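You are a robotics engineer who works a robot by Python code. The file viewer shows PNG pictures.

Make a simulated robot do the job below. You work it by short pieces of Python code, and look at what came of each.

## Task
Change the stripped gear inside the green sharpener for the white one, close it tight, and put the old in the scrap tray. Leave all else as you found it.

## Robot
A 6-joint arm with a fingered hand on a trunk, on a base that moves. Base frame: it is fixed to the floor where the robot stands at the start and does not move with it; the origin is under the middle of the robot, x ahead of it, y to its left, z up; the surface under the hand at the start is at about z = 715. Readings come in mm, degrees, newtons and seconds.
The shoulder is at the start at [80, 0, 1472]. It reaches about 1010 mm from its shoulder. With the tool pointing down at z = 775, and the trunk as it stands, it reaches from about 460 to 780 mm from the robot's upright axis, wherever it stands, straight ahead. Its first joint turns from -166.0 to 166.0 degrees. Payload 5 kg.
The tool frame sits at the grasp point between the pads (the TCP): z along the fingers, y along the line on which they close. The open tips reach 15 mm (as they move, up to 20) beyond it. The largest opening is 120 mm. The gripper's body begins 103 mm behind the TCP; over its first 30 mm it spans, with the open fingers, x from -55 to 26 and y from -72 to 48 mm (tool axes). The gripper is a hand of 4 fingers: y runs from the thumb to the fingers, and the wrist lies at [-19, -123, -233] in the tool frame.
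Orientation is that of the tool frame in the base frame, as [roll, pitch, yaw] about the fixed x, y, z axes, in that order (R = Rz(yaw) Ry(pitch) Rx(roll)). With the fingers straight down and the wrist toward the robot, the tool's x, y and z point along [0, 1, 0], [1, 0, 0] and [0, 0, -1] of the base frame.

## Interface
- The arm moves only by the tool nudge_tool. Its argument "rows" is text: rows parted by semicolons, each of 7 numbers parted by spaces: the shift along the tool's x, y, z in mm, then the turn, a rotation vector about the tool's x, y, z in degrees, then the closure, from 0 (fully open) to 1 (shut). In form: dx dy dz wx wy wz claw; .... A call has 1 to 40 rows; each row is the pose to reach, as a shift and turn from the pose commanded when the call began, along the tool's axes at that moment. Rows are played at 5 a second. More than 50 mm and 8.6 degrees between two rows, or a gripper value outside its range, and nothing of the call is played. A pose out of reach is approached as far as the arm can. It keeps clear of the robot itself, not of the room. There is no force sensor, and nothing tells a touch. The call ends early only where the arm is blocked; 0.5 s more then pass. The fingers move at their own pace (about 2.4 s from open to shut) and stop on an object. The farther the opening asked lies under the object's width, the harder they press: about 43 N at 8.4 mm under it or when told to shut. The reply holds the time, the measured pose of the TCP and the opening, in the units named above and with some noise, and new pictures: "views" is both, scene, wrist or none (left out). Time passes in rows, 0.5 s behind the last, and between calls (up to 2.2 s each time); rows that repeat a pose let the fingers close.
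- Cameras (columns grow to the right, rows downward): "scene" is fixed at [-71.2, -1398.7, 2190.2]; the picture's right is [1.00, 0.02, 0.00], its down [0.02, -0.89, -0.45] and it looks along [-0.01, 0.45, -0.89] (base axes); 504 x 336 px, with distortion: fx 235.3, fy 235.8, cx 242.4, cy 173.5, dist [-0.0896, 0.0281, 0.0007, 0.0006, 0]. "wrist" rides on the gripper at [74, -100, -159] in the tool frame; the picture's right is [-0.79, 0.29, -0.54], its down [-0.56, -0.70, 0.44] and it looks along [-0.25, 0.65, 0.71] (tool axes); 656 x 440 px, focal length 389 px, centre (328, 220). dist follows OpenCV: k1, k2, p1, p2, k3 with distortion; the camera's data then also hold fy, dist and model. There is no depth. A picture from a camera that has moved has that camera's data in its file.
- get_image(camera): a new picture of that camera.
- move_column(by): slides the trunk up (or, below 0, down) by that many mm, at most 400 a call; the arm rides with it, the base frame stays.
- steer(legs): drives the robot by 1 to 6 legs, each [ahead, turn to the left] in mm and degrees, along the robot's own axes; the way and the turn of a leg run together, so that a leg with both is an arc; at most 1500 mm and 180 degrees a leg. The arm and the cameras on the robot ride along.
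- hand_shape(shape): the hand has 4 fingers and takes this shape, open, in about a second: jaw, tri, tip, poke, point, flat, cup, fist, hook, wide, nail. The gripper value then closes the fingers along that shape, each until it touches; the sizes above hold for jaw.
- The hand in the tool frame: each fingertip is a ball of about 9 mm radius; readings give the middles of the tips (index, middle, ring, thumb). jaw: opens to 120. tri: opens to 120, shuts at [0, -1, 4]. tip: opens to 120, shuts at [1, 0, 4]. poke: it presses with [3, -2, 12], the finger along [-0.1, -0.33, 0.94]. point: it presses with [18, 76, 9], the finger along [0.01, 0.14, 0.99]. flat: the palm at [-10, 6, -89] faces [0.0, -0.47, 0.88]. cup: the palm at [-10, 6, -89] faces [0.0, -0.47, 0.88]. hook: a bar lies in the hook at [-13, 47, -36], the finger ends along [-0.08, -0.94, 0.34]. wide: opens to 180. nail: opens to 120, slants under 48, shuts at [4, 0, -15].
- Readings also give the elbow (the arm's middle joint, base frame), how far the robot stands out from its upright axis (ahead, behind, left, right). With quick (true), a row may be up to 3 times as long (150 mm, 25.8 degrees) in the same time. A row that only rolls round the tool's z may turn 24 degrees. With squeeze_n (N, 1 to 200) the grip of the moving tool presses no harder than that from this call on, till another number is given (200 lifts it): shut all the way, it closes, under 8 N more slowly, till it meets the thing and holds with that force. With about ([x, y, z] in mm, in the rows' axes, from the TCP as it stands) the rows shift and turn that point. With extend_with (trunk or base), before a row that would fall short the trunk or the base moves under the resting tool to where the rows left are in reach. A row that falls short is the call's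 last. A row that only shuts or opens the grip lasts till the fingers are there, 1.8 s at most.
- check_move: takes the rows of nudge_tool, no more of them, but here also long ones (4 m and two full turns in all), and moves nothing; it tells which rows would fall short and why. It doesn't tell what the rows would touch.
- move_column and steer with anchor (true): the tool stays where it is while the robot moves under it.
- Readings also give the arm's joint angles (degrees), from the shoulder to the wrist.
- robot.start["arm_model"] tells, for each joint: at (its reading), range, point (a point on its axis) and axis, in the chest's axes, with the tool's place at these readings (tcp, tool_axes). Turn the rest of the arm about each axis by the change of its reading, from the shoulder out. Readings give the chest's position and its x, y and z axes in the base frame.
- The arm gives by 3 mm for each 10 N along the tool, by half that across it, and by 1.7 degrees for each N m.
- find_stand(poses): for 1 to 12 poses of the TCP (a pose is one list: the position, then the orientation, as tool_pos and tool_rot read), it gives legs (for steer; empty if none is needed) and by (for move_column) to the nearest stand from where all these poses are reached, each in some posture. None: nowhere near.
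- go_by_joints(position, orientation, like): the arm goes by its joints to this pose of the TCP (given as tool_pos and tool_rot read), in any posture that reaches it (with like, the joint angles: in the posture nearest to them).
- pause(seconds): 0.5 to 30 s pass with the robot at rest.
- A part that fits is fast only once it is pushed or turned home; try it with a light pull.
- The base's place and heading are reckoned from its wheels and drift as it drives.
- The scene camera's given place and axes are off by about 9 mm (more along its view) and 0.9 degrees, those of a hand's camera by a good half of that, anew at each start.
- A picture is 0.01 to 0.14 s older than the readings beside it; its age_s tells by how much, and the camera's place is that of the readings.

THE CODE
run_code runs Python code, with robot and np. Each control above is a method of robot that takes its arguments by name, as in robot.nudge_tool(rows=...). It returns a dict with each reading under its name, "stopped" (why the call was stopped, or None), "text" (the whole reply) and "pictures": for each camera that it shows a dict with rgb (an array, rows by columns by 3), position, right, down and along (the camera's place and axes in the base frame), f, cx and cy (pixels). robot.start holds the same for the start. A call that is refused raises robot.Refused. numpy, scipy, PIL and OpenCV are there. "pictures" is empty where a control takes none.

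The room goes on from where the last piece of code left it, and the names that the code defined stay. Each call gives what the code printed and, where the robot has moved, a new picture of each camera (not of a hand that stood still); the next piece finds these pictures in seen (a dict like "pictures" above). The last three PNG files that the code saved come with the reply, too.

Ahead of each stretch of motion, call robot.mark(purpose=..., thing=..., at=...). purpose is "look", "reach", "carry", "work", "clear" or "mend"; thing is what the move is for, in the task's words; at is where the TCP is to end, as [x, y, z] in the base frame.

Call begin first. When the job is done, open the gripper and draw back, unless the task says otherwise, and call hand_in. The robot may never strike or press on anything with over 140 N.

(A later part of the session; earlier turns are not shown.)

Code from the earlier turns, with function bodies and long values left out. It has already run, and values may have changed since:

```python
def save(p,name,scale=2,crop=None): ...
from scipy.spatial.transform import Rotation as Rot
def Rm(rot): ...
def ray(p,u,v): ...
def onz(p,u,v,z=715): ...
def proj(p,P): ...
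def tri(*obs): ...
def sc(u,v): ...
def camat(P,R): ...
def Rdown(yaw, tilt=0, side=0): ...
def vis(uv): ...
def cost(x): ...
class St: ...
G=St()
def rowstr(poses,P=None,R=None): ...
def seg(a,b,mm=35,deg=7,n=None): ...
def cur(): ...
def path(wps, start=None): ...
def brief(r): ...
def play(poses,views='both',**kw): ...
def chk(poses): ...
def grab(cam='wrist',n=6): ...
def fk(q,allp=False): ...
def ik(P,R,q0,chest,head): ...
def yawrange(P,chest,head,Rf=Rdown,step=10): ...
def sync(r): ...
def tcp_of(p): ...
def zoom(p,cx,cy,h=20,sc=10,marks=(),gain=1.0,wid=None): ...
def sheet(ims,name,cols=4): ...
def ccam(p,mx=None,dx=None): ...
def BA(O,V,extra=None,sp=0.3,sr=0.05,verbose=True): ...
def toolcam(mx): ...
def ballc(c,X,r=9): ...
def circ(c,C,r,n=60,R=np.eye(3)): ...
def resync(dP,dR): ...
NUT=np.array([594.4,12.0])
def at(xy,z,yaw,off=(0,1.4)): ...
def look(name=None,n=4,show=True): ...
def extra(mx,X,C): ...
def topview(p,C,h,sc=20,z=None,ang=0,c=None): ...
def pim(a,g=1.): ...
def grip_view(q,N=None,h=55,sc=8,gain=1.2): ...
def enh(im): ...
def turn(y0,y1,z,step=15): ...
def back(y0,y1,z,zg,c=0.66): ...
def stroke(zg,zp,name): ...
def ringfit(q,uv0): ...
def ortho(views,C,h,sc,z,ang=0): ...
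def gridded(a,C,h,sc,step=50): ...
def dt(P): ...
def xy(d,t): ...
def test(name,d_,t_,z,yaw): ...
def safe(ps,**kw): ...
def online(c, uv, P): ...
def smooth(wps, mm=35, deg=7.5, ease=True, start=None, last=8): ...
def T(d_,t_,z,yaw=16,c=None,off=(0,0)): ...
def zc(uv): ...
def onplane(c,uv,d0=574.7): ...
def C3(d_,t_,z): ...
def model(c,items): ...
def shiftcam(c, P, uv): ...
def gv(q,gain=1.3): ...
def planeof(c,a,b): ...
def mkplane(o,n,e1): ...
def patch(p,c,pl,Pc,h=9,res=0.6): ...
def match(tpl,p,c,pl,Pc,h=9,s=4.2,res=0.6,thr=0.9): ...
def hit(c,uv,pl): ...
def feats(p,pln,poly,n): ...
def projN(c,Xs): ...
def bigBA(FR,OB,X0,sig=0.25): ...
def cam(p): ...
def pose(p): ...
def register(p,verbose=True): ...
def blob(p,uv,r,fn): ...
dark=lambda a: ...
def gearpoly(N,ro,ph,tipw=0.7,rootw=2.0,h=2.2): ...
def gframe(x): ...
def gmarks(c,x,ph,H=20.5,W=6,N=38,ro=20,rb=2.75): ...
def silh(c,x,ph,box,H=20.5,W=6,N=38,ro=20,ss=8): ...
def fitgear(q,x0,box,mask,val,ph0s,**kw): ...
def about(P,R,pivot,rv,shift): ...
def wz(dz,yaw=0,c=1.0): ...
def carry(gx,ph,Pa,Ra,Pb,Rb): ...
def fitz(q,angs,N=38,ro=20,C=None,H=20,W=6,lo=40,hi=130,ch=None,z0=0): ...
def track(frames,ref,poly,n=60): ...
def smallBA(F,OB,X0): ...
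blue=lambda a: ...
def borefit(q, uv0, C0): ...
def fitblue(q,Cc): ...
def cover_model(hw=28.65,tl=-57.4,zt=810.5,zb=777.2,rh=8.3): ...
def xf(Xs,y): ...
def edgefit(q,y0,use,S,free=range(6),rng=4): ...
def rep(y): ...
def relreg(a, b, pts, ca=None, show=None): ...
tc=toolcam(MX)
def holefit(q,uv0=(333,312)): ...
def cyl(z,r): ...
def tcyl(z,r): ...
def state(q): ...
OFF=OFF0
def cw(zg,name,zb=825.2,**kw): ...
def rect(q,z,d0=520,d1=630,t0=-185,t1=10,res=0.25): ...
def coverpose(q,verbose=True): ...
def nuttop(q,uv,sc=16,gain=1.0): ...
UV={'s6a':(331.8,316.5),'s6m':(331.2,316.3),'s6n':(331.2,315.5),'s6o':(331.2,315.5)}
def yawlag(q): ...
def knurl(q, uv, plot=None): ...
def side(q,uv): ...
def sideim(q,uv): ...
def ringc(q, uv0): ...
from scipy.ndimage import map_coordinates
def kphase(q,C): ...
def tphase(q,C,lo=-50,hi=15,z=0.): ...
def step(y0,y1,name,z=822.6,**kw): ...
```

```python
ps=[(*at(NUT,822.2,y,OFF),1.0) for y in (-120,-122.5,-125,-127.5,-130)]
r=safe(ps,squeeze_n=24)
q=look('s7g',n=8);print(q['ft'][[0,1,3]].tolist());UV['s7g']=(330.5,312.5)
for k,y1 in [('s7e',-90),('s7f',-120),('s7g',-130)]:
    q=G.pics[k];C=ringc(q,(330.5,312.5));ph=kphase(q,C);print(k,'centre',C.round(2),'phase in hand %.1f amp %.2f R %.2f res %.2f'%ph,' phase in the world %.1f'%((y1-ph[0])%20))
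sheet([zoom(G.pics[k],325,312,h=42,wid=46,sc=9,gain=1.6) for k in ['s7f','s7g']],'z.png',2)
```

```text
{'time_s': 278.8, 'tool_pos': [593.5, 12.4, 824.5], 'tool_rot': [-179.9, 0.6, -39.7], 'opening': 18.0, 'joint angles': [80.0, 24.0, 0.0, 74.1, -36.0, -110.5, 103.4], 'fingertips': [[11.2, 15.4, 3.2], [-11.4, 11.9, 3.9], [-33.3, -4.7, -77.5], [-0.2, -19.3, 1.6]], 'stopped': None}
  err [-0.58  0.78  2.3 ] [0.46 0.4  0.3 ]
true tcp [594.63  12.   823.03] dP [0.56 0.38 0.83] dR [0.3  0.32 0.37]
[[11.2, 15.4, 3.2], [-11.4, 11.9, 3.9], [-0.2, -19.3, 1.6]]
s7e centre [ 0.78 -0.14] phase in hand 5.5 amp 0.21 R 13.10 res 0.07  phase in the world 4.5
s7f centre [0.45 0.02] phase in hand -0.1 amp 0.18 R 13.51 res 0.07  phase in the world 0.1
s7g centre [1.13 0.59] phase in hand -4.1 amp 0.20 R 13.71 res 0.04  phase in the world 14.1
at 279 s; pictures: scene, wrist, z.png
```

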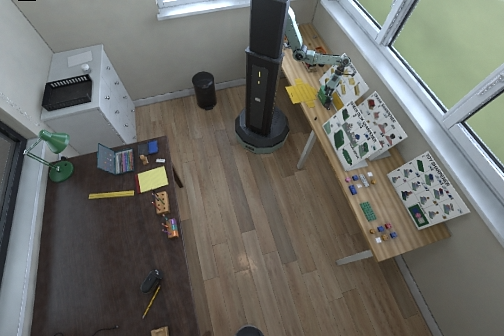

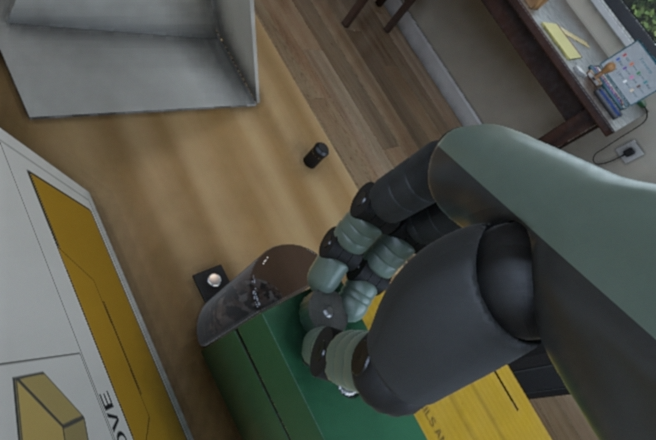

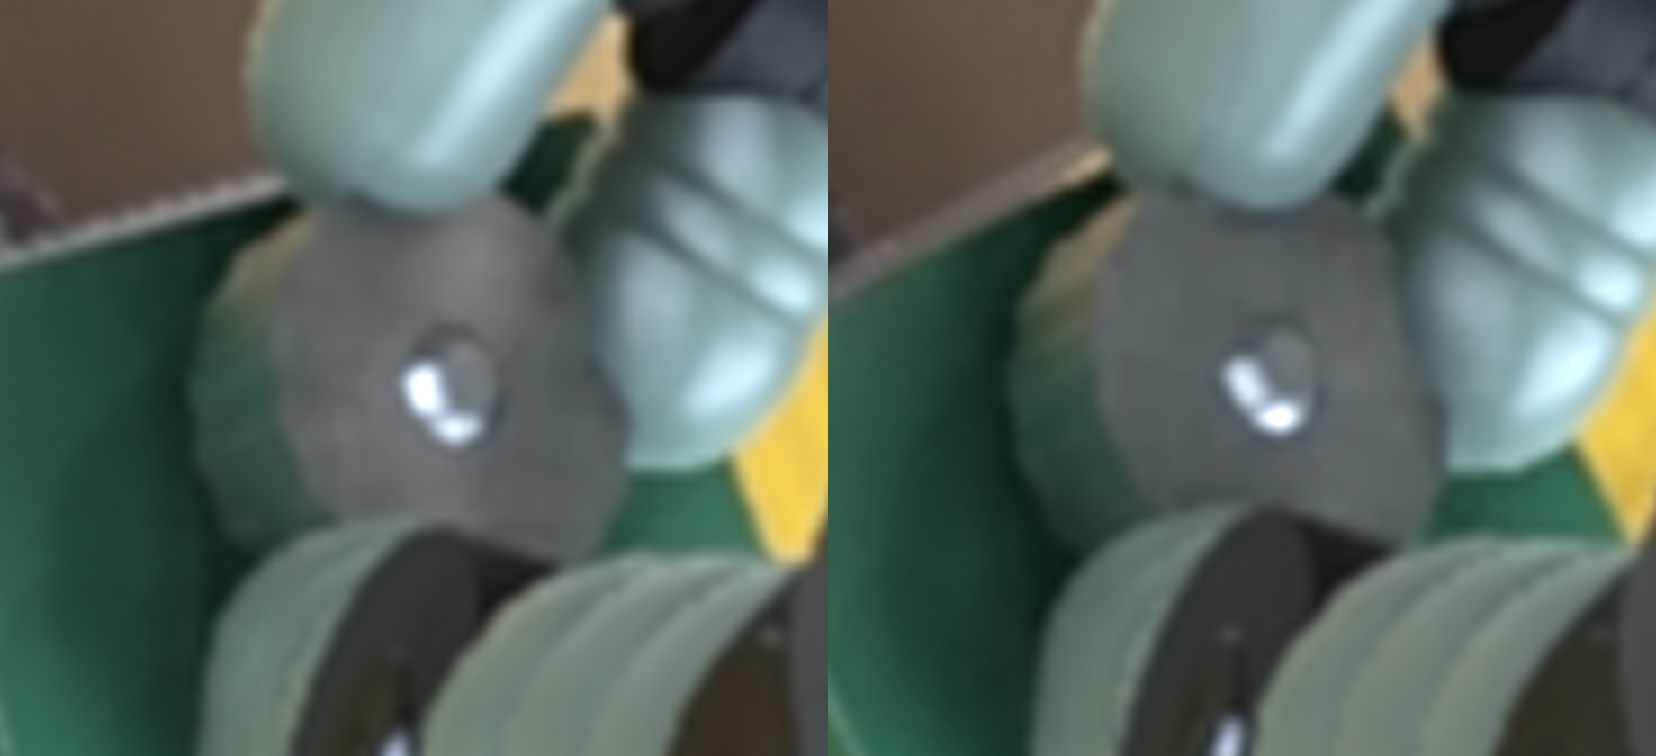

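```python
def atn(z,yaw,c=1.0,tilt=-2.5):
    P,R=at(NUT,z,yaw,OFF);R2=R@Rot.from_rotvec([tilt,0,0],degrees=True).as_matrix();pv=np.array([0,-.5,4.])
    return (P+R@pv-R2@pv,R2,c)
ps=[(G.P.copy(),G.R.copy(),0.68)]+[atn(825,y,0.68,t) for y,t in zip(np.linspace(-130,-74,8)[1:],np.linspace(0,-2.5,8)[1:])]+[atn(823.6,-74,0.72),atn(823.6,-74),atn(823.6,-74),atn(823.4,-74),atn(822.4,-74)]
r=safe(ps,squeeze_n=18)
def rd(name,y1):
    q=look(name,n=8);print(q['ft'][[0,1,3]].tolist());UV[name]=(331,313)
    C=ringc(q,UV[name])
    for f in (tphase,kphase):
        ph=f(q,C);print(name,'centre',C.round(2),'phase in hand %.1f amp %.2f R %.2f res %.2f'%ph,' phase in the world %.1f'%((y1-ph[0])%20))
rd('s8a',-74)
sheet([zoom(G.pics[k],325,312,h=42,wid=46,sc=9,gain=1.3) for k in ['s7e','s8a']],'a1.png',2)
```

```text
{'time_s': 284.1, 'tool_pos': [595.3, 11.7, 822.9], 'tool_rot': [177.9, 0.0, 16.0], 'opening': 17.9, 'joint angles': [82.6, 6.9, 0.0, 97.8, -31.4, -81.0, 53.0], 'fingertips': [[11.5, 14.2, 4.4], [-11.4, 16.7, 4.6], [-33.7, -7.2, -74.4], [-0.2, -19.4, 3.6]], 'stopped': None}
  err [0.81 0.01 0.48] [ 0.38  0.11 -0.  ]
true tcp [593.99  11.38 823.75] dP [-0.5  -0.31  1.33] dR [0.33 0.06 0.01]
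[[11.5, 14.2, 4.4], [-11.4, 16.7, 4.6], [-0.2, -19.4, 3.6]]
s8a centre [-0.84 -0.03] phase in hand -6.3 amp 0.18 R 13.06 res 0.06  phase in the world 12.3
s8a centre [-0.84 -0.03] phase in hand -7.7 amp 0.15 R 13.23 res 0.10  phase in the world 13.7
at 284 s; pictures: scene, wrist, a1.png
```

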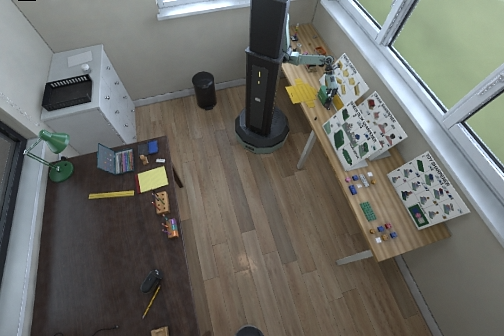

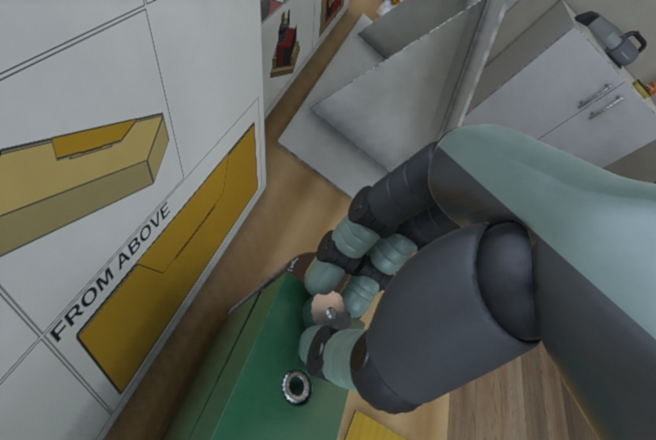

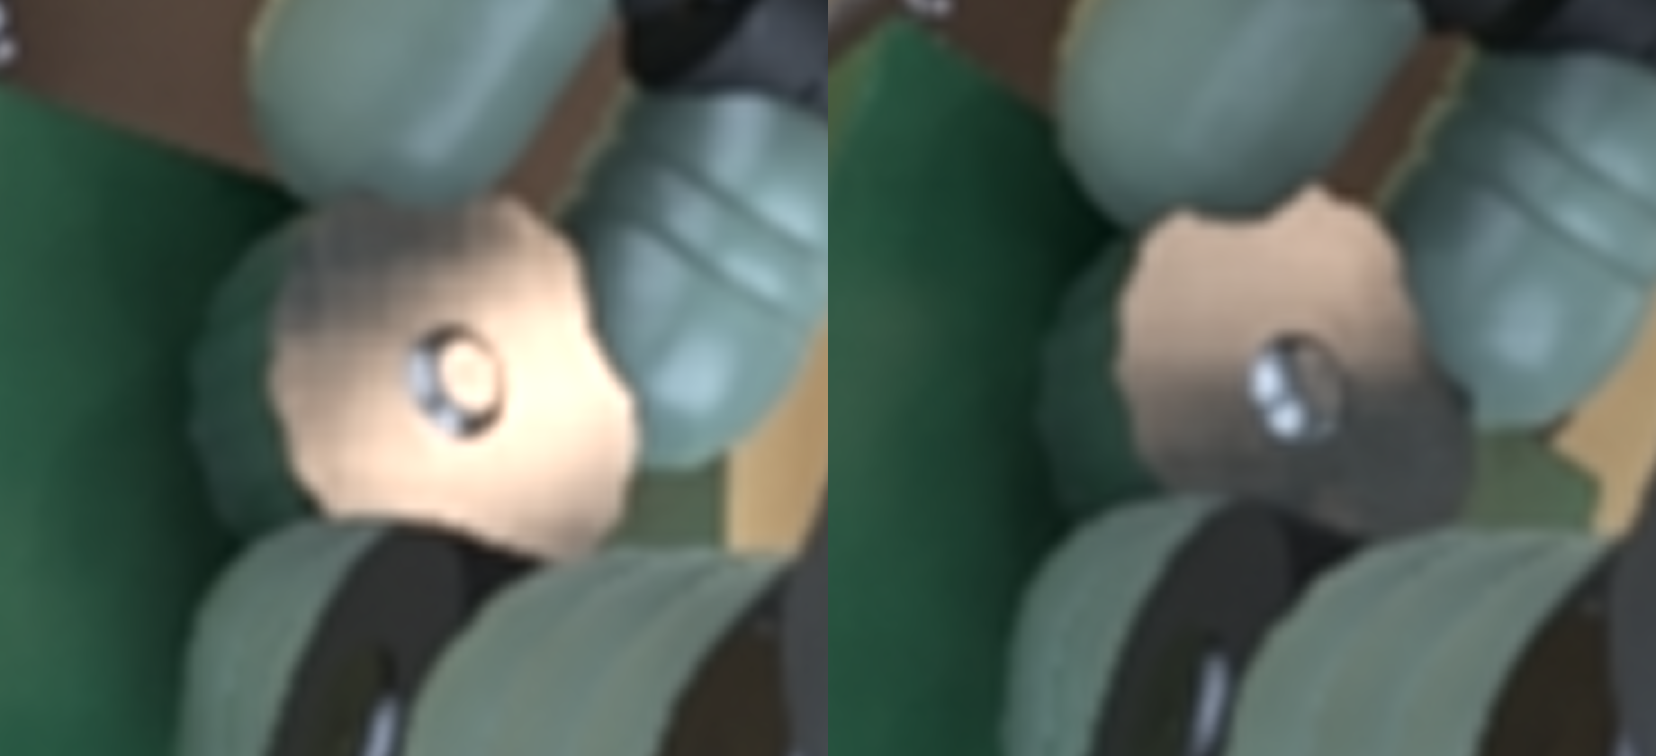

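```python
r=safe([atn(822.2,y) for y in (-77,-80,-83,-86)],squeeze_n=22)
rd('s8b',-86)
sheet([zoom(G.pics[k],325,312,h=42,wid=46,sc=9,gain=1.2) for k in ['s8a','s8b']],'a2.png',2)
```

```text
{'time_s': 285.3, 'tool_pos': [596.0, 10.7, 823.9], 'tool_rot': [177.7, -0.1, 4.3], 'opening': 16.4, 'joint angles': [80.3, 9.9, 0.0, 93.8, -36.2, -87.6, 65.0], 'fingertips': [[11.8, 14.0, 3.4], [-10.6, 16.1, 3.6], [-33.7, -5.5, -77.7], [-1.0, -19.4, 2.7]], 'stopped': None}
  err [ 1.58 -0.98  1.68] [ 0.21 -0.09  0.3 ]
true tcp [595.54  11.13 823.68] dP [ 1.12 -0.55  1.46] dR [ 0.11 -0.2   0.19]
[[11.8, 14.0, 3.4], [-10.6, 16.1, 3.6], [-1.0, -19.4, 2.7]]
s8b centre [-1.18  0.04] phase in hand 2.2 amp 0.17 R 12.76 res 0.05  phase in the world 11.8
s8b centre [-1.18  0.04] phase in hand -0.4 amp 0.16 R 12.91 res 0.11  phase in the world 14.4
at 285 s; pictures: scene, wrist, a2.png
```

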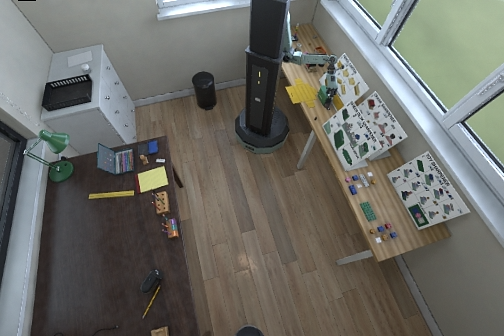

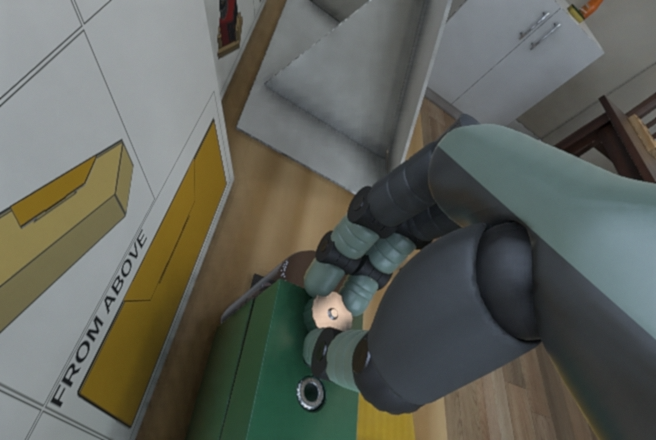

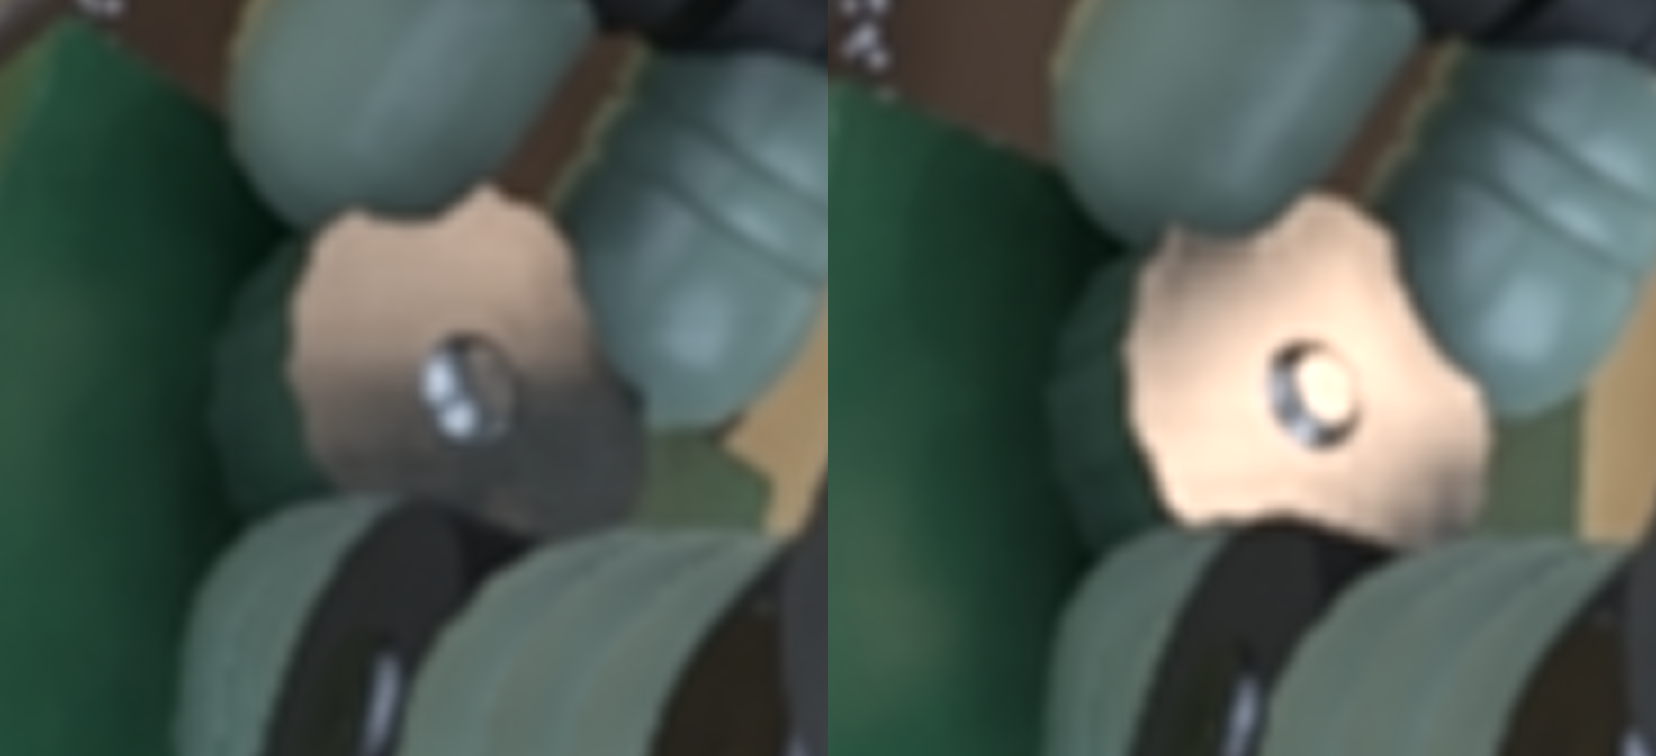

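```python
r=safe([atn(822.0,y) for y in (-88.5,-91,-93.5,-96)])
rd('s8c',-96)
sheet([zoom(G.pics[k],325,312,h=42,wid=46,sc=9,gain=1.2) for k in ['s8b','s8c']],'a3.png',2)
```

```text
{'time_s': 286.5, 'tool_pos': [596.1, 10.8, 823.7], 'tool_rot': [177.6, 0.3, -5.7], 'opening': 16.1, 'joint angles': [79.1, 13.2, 0.0, 89.4, -38.6, -93.7, 74.1], 'fingertips': [[11.8, 14.0, 3.4], [-10.6, 16.1, 3.6], [-34.1, -5.8, -78.4], [-1.6, -17.7, 2.4]], 'stopped': None}
  err [ 1.73 -0.88  1.68] [0.13 0.29 0.3 ]
true tcp [595.62  12.57 824.37] dP [1.25 0.9  2.35] dR [0.3  0.18 0.28]
[[11.8, 14.0, 3.4], [-10.6, 16.1, 3.6], [-1.6, -17.7, 2.4]]
s8c centre [-0.92  0.51] phase in hand 1.1 amp 0.46 R 12.52 res 0.51  phase in the world 2.9
s8c centre [-0.92  0.51] phase in hand -1.1 amp 0.14 R 12.84 res 0.05  phase in the world 5.1
at 286 s; pictures: scene, wrist, a3.png
```

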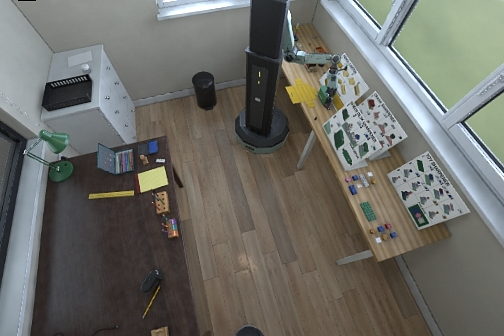

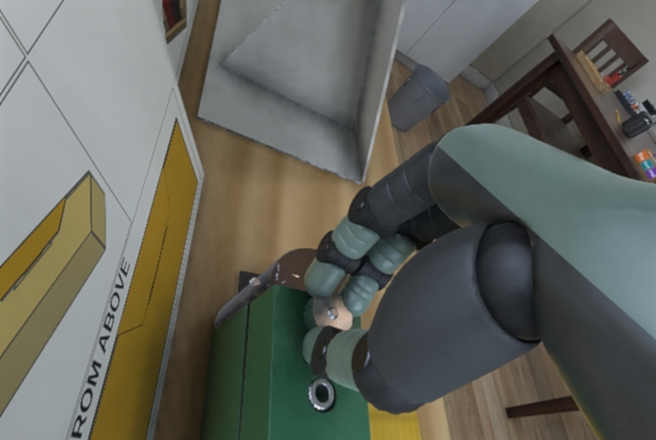

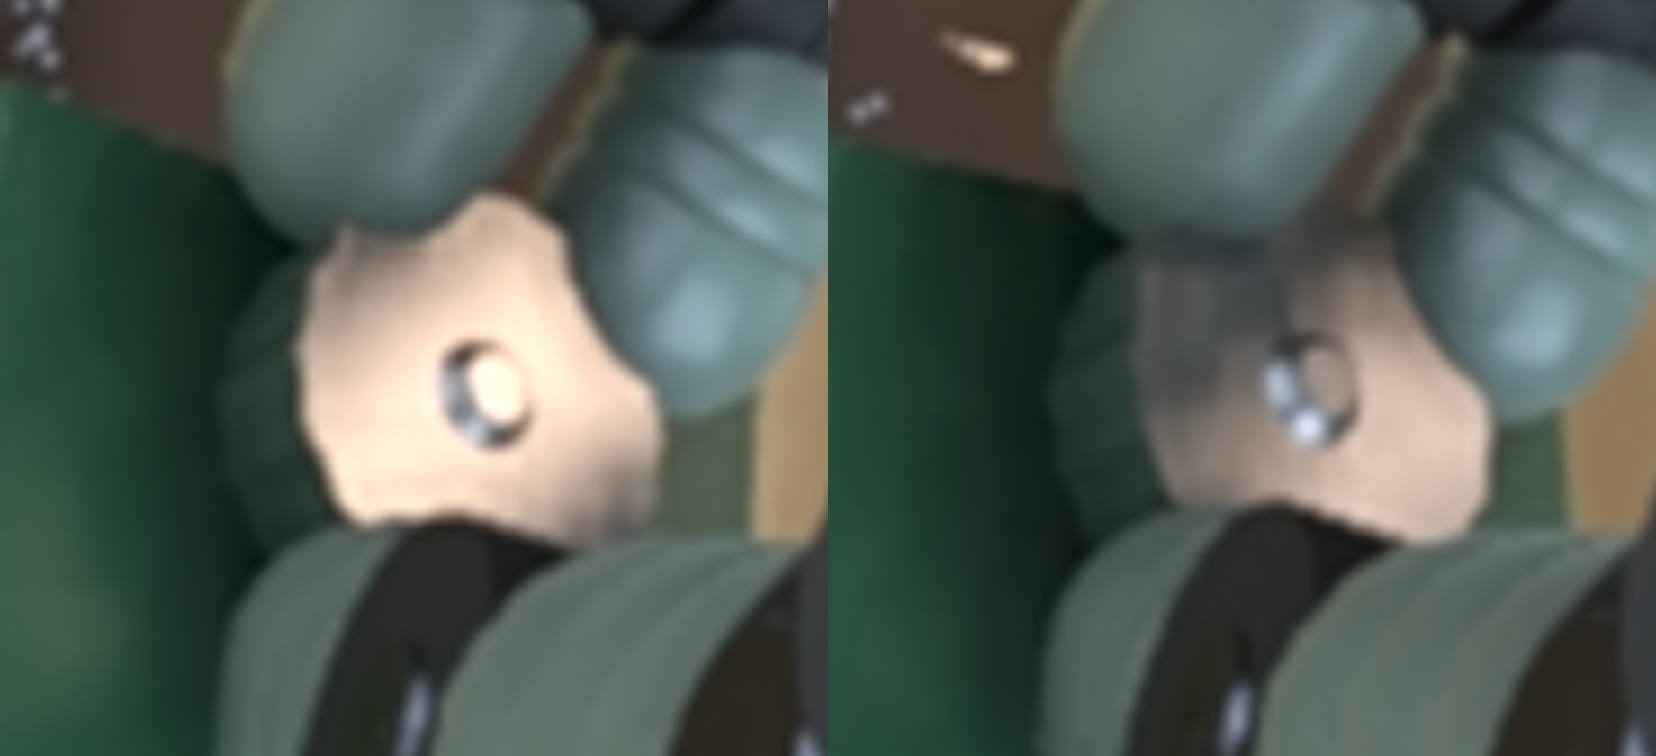

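```python
r=safe([atn(822.0,y) for y in (-98.5,-101,-103.5,-106)])
rd('s8d',-106)
sheet([zoom(G.pics[k],325,312,h=42,wid=46,sc=9,gain=1.5) for k in ['s8c','s8d']],'a4.png',2)
```

```text
{'time_s': 287.5, 'tool_pos': [596.1, 10.3, 823.9], 'tool_rot': [177.8, 0.3, -15.4], 'opening': 16.4, 'joint angles': [78.6, 16.3, 0.0, 85.0, -39.8, -99.0, 82.6], 'fingertips': [[11.7, 13.9, 4.0], [-11.6, 16.0, 3.7], [-34.1, -5.8, -78.4], [-0.1, -18.0, 3.9]], 'stopped': None}
  err [ 1.79 -1.39  1.88] [0.37 0.21 0.6 ]
true tcp [596.37  11.23 825.75] dP [ 2.06 -0.46  3.73] dR [0.24 0.22 0.58]
[[11.7, 13.9, 4.0], [-11.6, 16.0, 3.7], [-0.1, -18.0, 3.9]]
s8d centre [-1.27  0.36] phase in hand 0.9 amp 0.37 R 13.04 res 0.29  phase in the world 13.1
s8d centre [-1.27  0.36] phase in hand -3.9 amp 0.14 R 13.31 res 0.07  phase in the world 17.9
at 287 s; pictures: scene, wrist, a4.png
```

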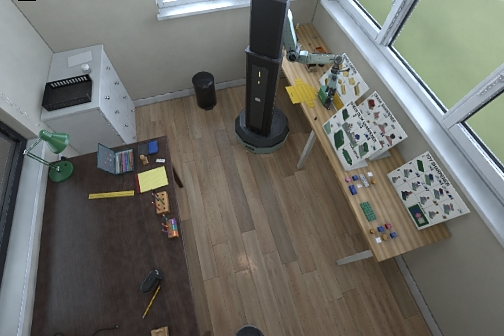

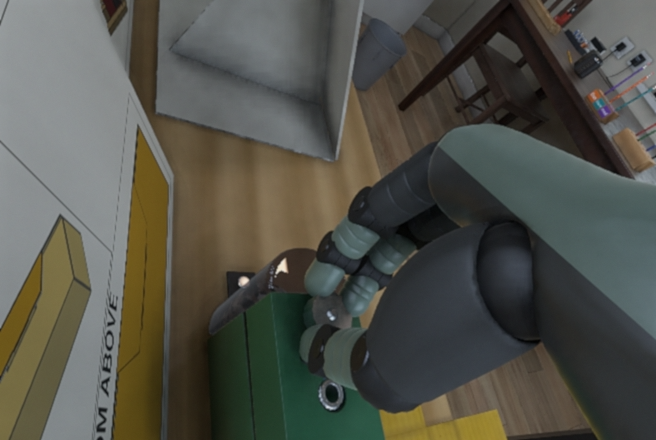

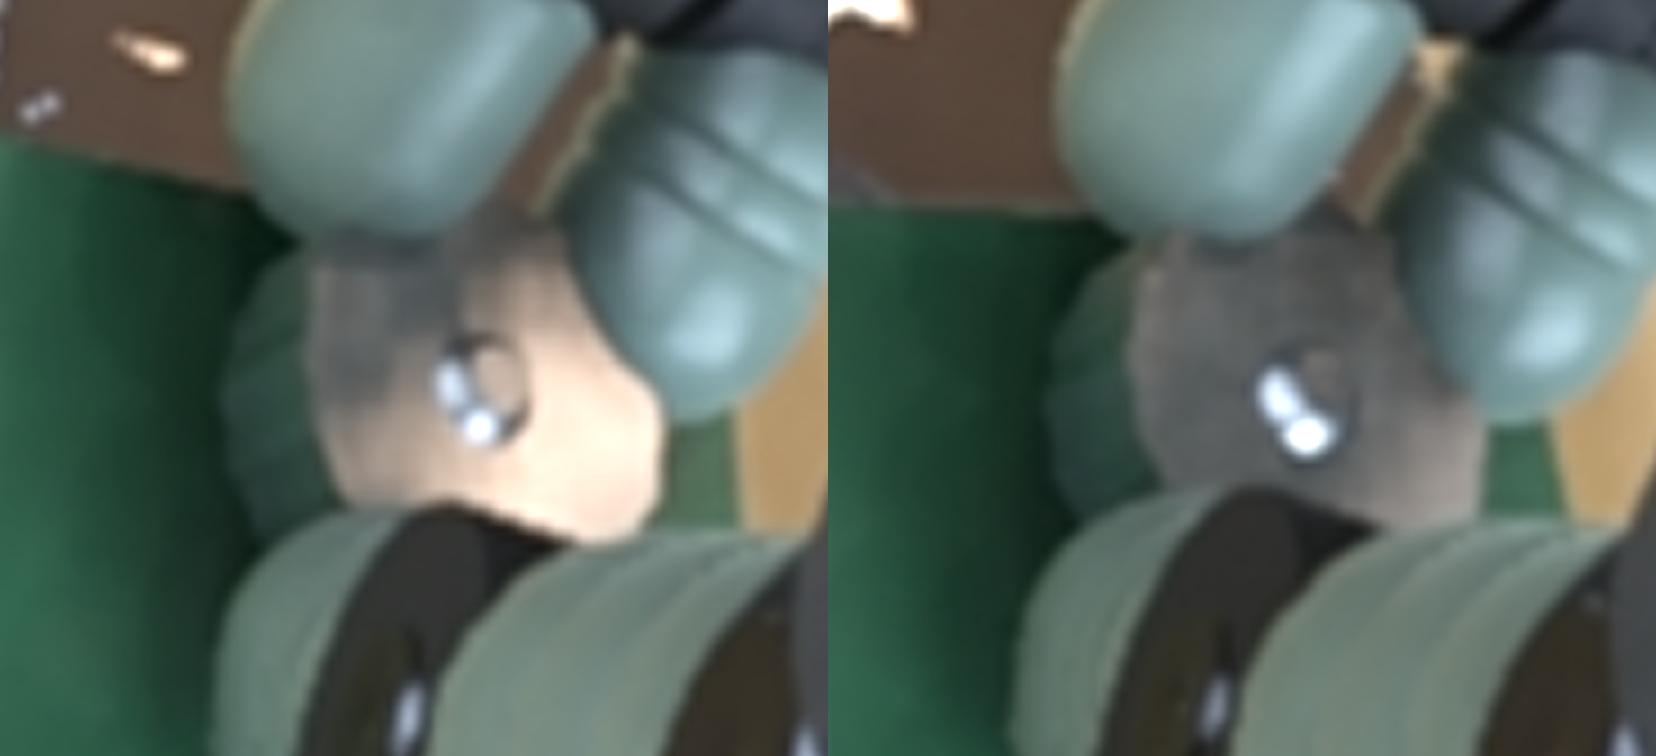

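```python
r=safe([atn(821.6,y) for y in (-108.5,-111,-113.5,-116)])
rd('s8e',-116)
sheet([zoom(G.pics[k],325,312,h=42,wid=46,sc=9,gain=1.6) for k in ['s8d','s8e']],'a5.png',2)
```

```text
{'time_s': 288.5, 'tool_pos': [596.9, 12.1, 824.2], 'tool_rot': [177.5, 0.0, -25.5], 'opening': 16.4, 'joint angles': [78.3, 19.7, 0.0, 79.9, -40.0, -104.0, 91.8], 'fingertips': [[11.7, 13.9, 4.0], [-10.7, 16.2, 5.4], [-34.1, -5.8, -78.4], [-0.9, -17.7, 3.1]], 'stopped': None}
  err [2.64 0.39 2.58] [-0.   0.   0.5]
true tcp [597.18  10.33 824.6 ] dP [ 2.93 -1.38  2.98] dR [-0.03 -0.08  0.56]
[[11.7, 13.9, 4.0], [-10.7, 16.2, 5.4], [-0.9, -17.7, 3.1]]
s8e centre [ 1.01 -0.37] phase in hand -2.1 amp 0.22 R 13.29 res 0.43  phase in the world 6.1
code126:20: RuntimeWarning: invalid value encountered in divide
  gr=-np.gradient(im,axis=0);w=np.clip(gr-gr.max(0)*.5,0,None);R_=(w*rr[:,None]).sum(0)/w.sum(0)
s8e centre [ 1.01 -0.37] phase in hand nan amp nan R nan res nan  phase in the world nan
at 288 s; pictures: scene, wrist, a5.png
```

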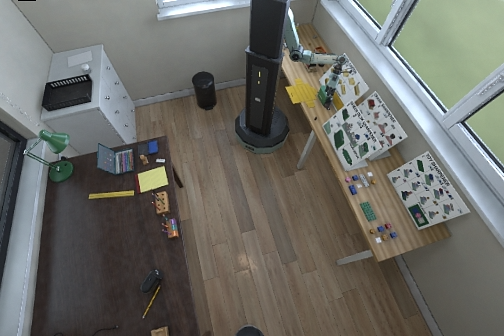

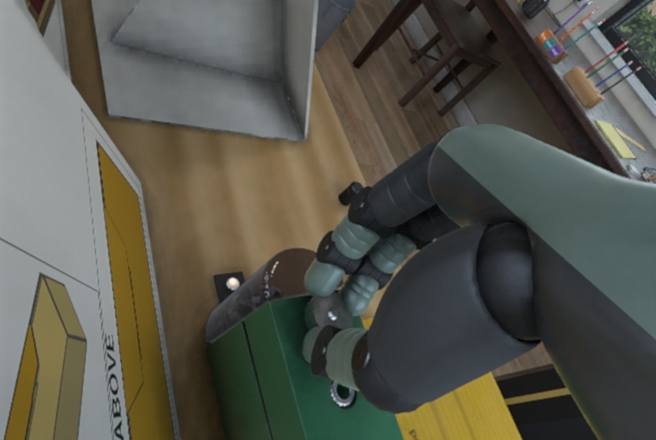

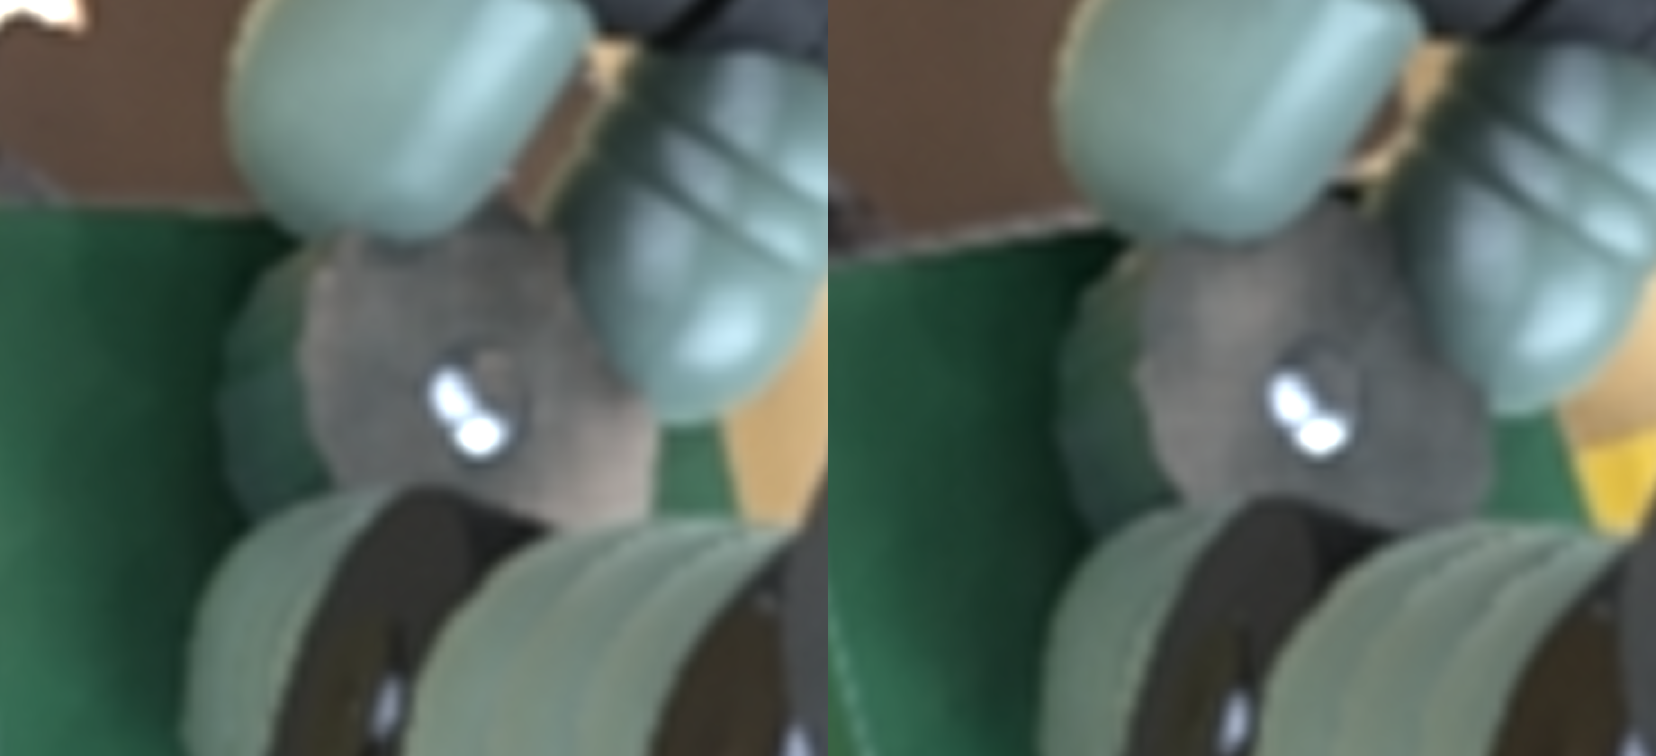

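```python
def kph2(q,C,z=8.6):
    C=np.array(C,float)
    for it in range(3):
        A=np.radians(np.arange(-75,5,1.));rr=np.arange(11.8,14.2,.05)
        W=np.array([[C[0]+r*np.cos(a),C[1]+r*np.sin(a),z] for r in rr for a in A]);u=projN(tc,W)
        g=q['rgbf'][:,:,0]*.6+q['rgbf'][:,:,2]*.4
        im=map_coordinates(np.log(g+3),[u[:,1]-.5,u[:,0]-.5],order=3).reshape(len(rr),-1)
        gr=-np.gradient(im,axis=0);ok=(gr.max(0)>.004)&(A>np.radians(-58));w=np.clip(gr-gr.max(0)*.5,0,None)+1e-9;R_=(w*rr[:,None]).sum(0)/w.sum(0)
        M=np.c_[np.cos(A),np.sin(A),np.cos(18*A),np.sin(18*A)][ok];k=np.linalg.lstsq(M,R_[ok]-12.95,rcond=None)[0]
        C=C+k[:2]
    return np.degrees(np.arctan2(k[3],k[2]))/18,np.hypot(k[2],k[3]),C.round(2),np.std(M@k-R_[ok]+12.95)
for k,y1,C in [('s7c',30,(0,-.3)),('s7d',-20,(0,-.3)),('s7e',-90,(.8,-.1)),('s7f',-120,(.8,-.3)),('s7g',-130,(1.5,0)),('s8a',-74,(-.8,0)),('s8b',-86,(-1.2,0)),('s8c',-96,(-1,.5)),('s8d',-106,(-1,.2)),('s8e',-116,(-1.4,.4))]:
    ph=kph2(G.pics[k],C);print(k,'hand %.1f amp %.2f'%ph[:2],ph[2],'res %.2f'%ph[3],'world %.1f'%((y1-ph[0])%20))
sheet([sideim(G.pics[k],uv) for k,uv in [('s8b',(333,314)),('s8c',(332.7,313.3)),('s8d',(332.3,314)),('s8e',(333,314))]],'a6.png',1)
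```

```text
s7c hand 7.1 amp 0.19 [ 0.07 -0.35] res 0.18 world 2.9
s7d hand 8.7 amp 0.17 [ 0.3  -0.69] res 0.04 world 11.3
s7e hand 7.4 amp 0.20 [ 0.76 -0.57] res 0.08 world 2.6
s7f hand 1.2 amp 0.20 [ 0.83 -0.57] res 0.05 world 18.8
s7g hand -2.4 amp 0.19 [ 1.71 -0.1 ] res 0.07 world 12.4
s8a hand -7.0 amp 0.13 [-0.58 -0.2 ] res 0.13 world 13.0
s8b hand 0.6 amp 0.16 [-1.34 -0.23] res 0.12 world 13.4
s8c hand 0.7 amp 0.15 [-1.21  0.13] res 0.06 world 3.3
s8d hand -0.3 amp 0.20 [-1.17 -0.43] res 0.20 world 14.3
s8e hand -9.8 amp 0.15 [-1.59  0.26] res 0.06 world 13.8
at 288 s; pictures: a6.png
```

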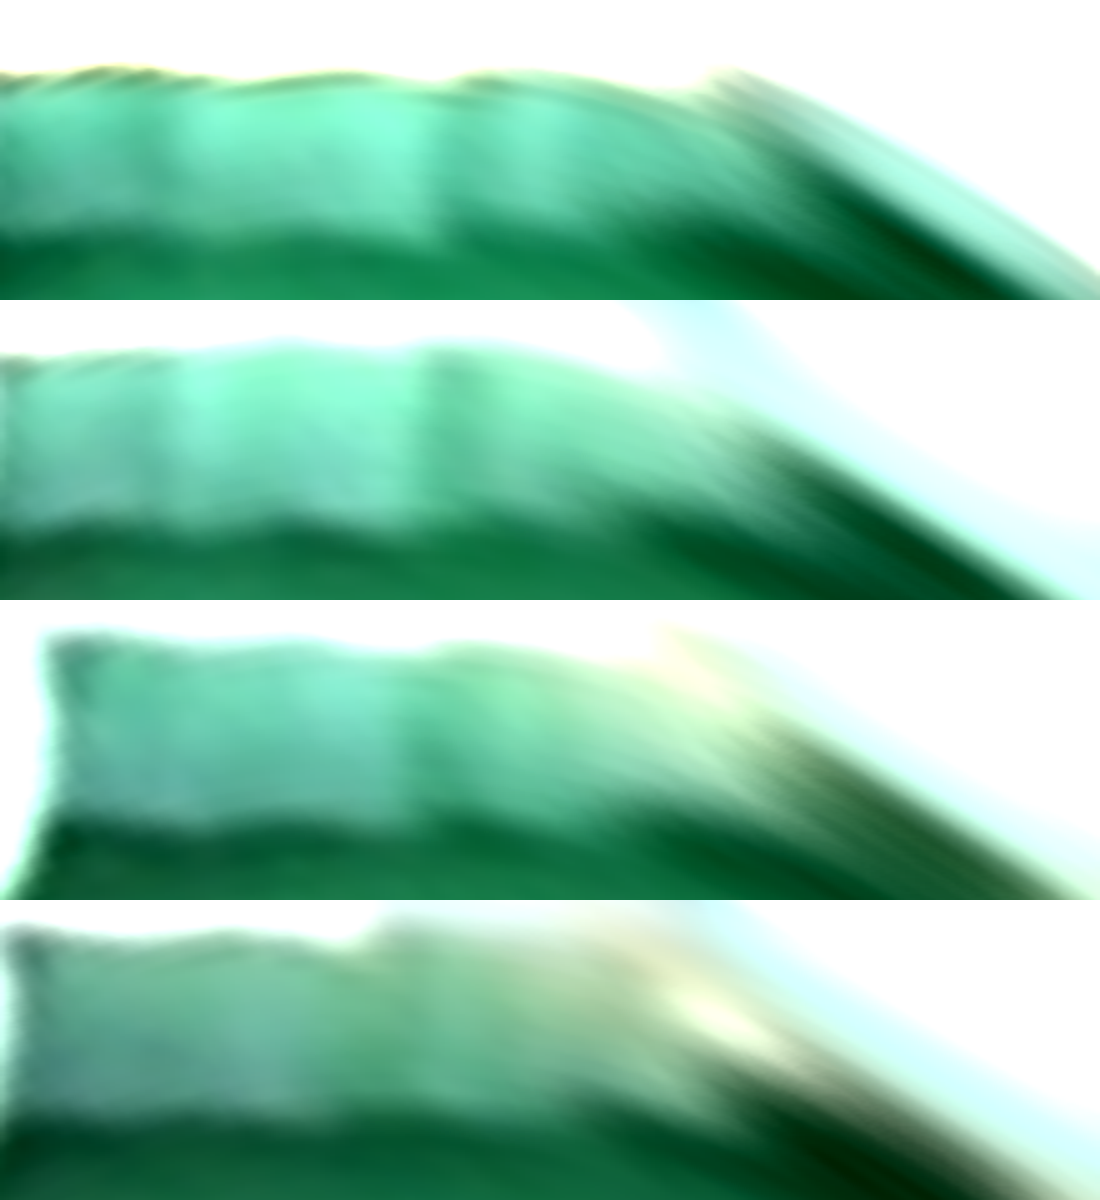

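```python
r=safe([atn(821.2,y) for y in (-116,-119,-122,-125,-128)],squeeze_n=30)
q=look('s8f',n=8);print(q['ft'][[0,1,3]].tolist())
for C in [(-1.4,.4),(-.8,.4)]:
    ph=kph2(q,C);print('hand %.1f amp %.2f'%ph[:2],ph[2],'res %.2f'%ph[3],'world %.1f'%((-128-ph[0])%20))
sheet([zoom(G.pics[k],325,312,h=42,wid=46,sc=9,gain=1.6) for k in ['s8e','s8f']],'a7.png',2)
```

```text
{'time_s': 289.7, 'tool_pos': [596.6, 12.1, 823.9], 'tool_rot': [177.8, 0.3, -37.1], 'opening': 15.2, 'joint angles': [78.8, 23.9, 0.0, 73.4, -38.5, -109.3, 102.0], 'fingertips': [[11.7, 13.9, 4.0], [-10.6, 16.4, 4.4], [-34.1, -5.8, -78.4], [-1.1, -17.7, 2.6]], 'stopped': None}
  err [2.4  0.36 2.68] [0.42 0.06 0.9 ]
true tcp [596.1   10.46 823.96] dP [ 1.9  -1.28  2.74] dR [0.15 0.07 0.97]
[[11.7, 13.9, 4.0], [-10.6, 16.4, 4.4], [-1.1, -17.7, 2.6]]
hand 8.1 amp 0.17 [-1.18  0.47] res 0.04 world 3.9
hand 8.1 amp 0.17 [-1.18  0.47] res 0.04 world 3.9
at 290 s; pictures: scene, wrist, a7.png
```

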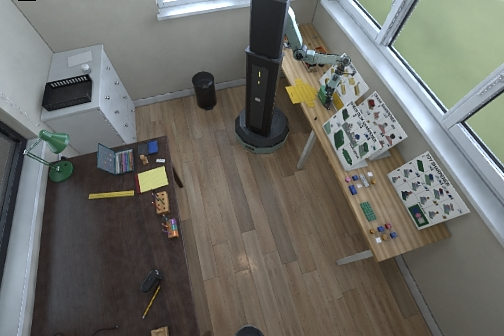

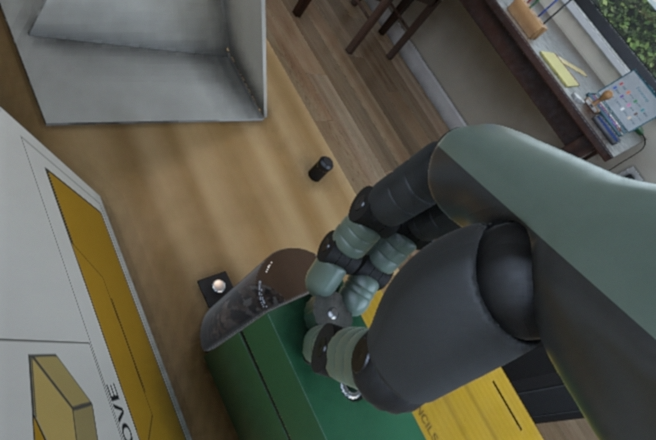

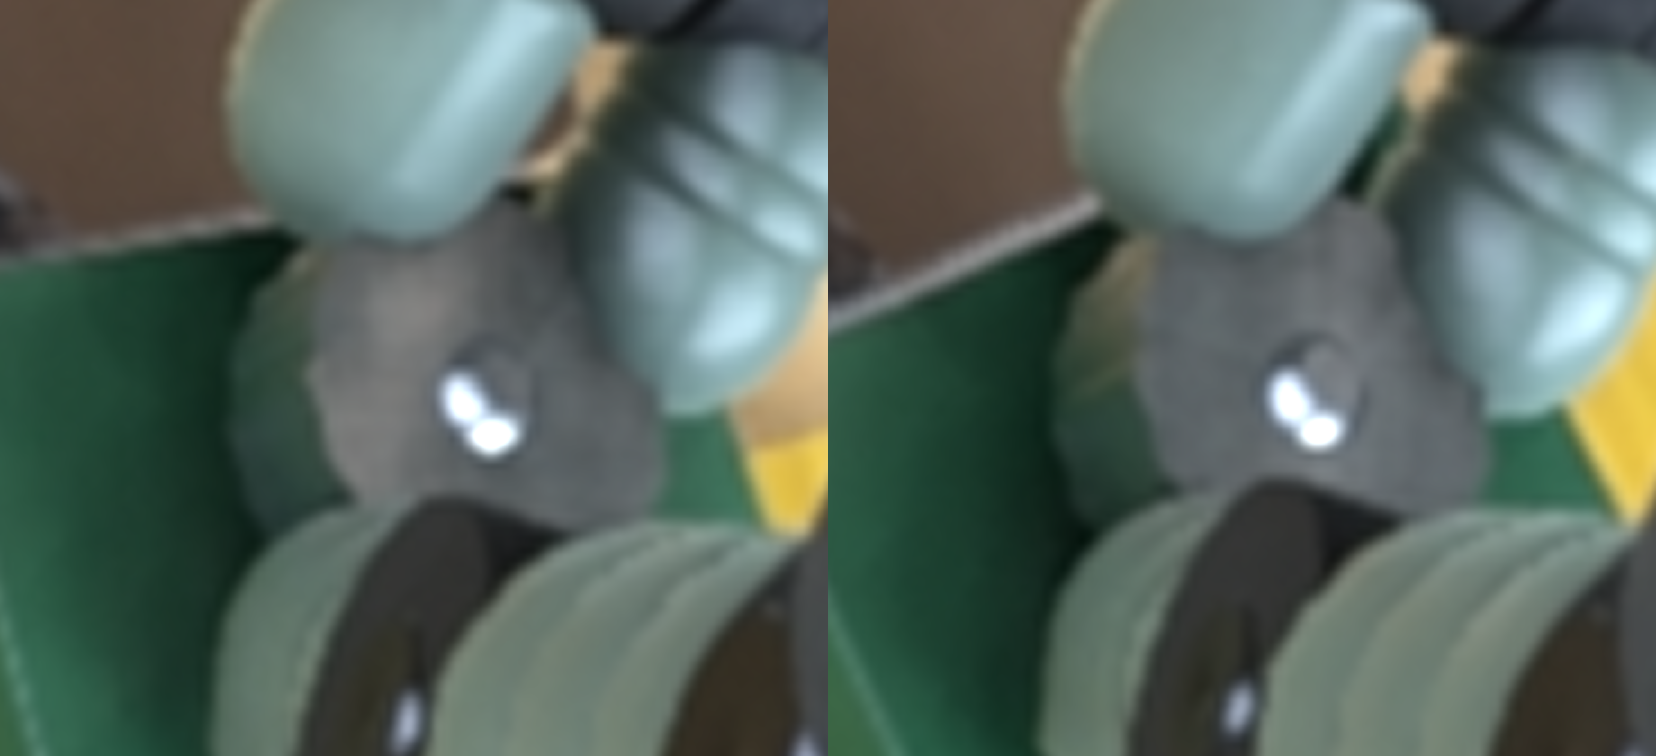

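```python
END=at(xy(440,-165),880,0,OFF)
robot.mark(purpose="clear",thing="closed green sharpener",at=[float(v) for v in END[0]])
first=[atn(823.5,-127,0.66),atn(830,-127,0.62)]
wps=[(*at(NUT,856,-122,OFF),0.58),(*at(xy(520,-160),885,-65,OFF),0.3),(*END,0.0)]
ps=first+smooth(wps,mm=30,start=first[-1])
print(len(ps))
r=safe(ps)
q=look('end',n=8)
save(q['rgbf'].clip(0,255).astype(np.uint8),'e1.png',2)
```

```text
21
{'time_s': 294.3, 'tool_pos': [468.5, -37.4, 880.8], 'tool_rot': [-179.7, -0.1, 89.8], 'opening': 102.8, 'joint angles': [121.1, 4.2, 0.0, 111.6, 30.5, -93.7, -49.7], 'fingertips': [[10.4, 60.6, 5.4], [-11.1, 60.3, 4.8], [-33.2, -8.0, -65.6], [-1.2, -61.7, 2.8]], 'stopped': None}
  err [-0.44 -0.07  0.8 ] [ 0.1  0.3 -0.2]
true tcp [467.   -37.55 879.92] dP [-1.94 -0.22 -0.08] dR [ 0.32  0.25 -0.02]
at 295 s; pictures: scene, wrist, e1.png
```

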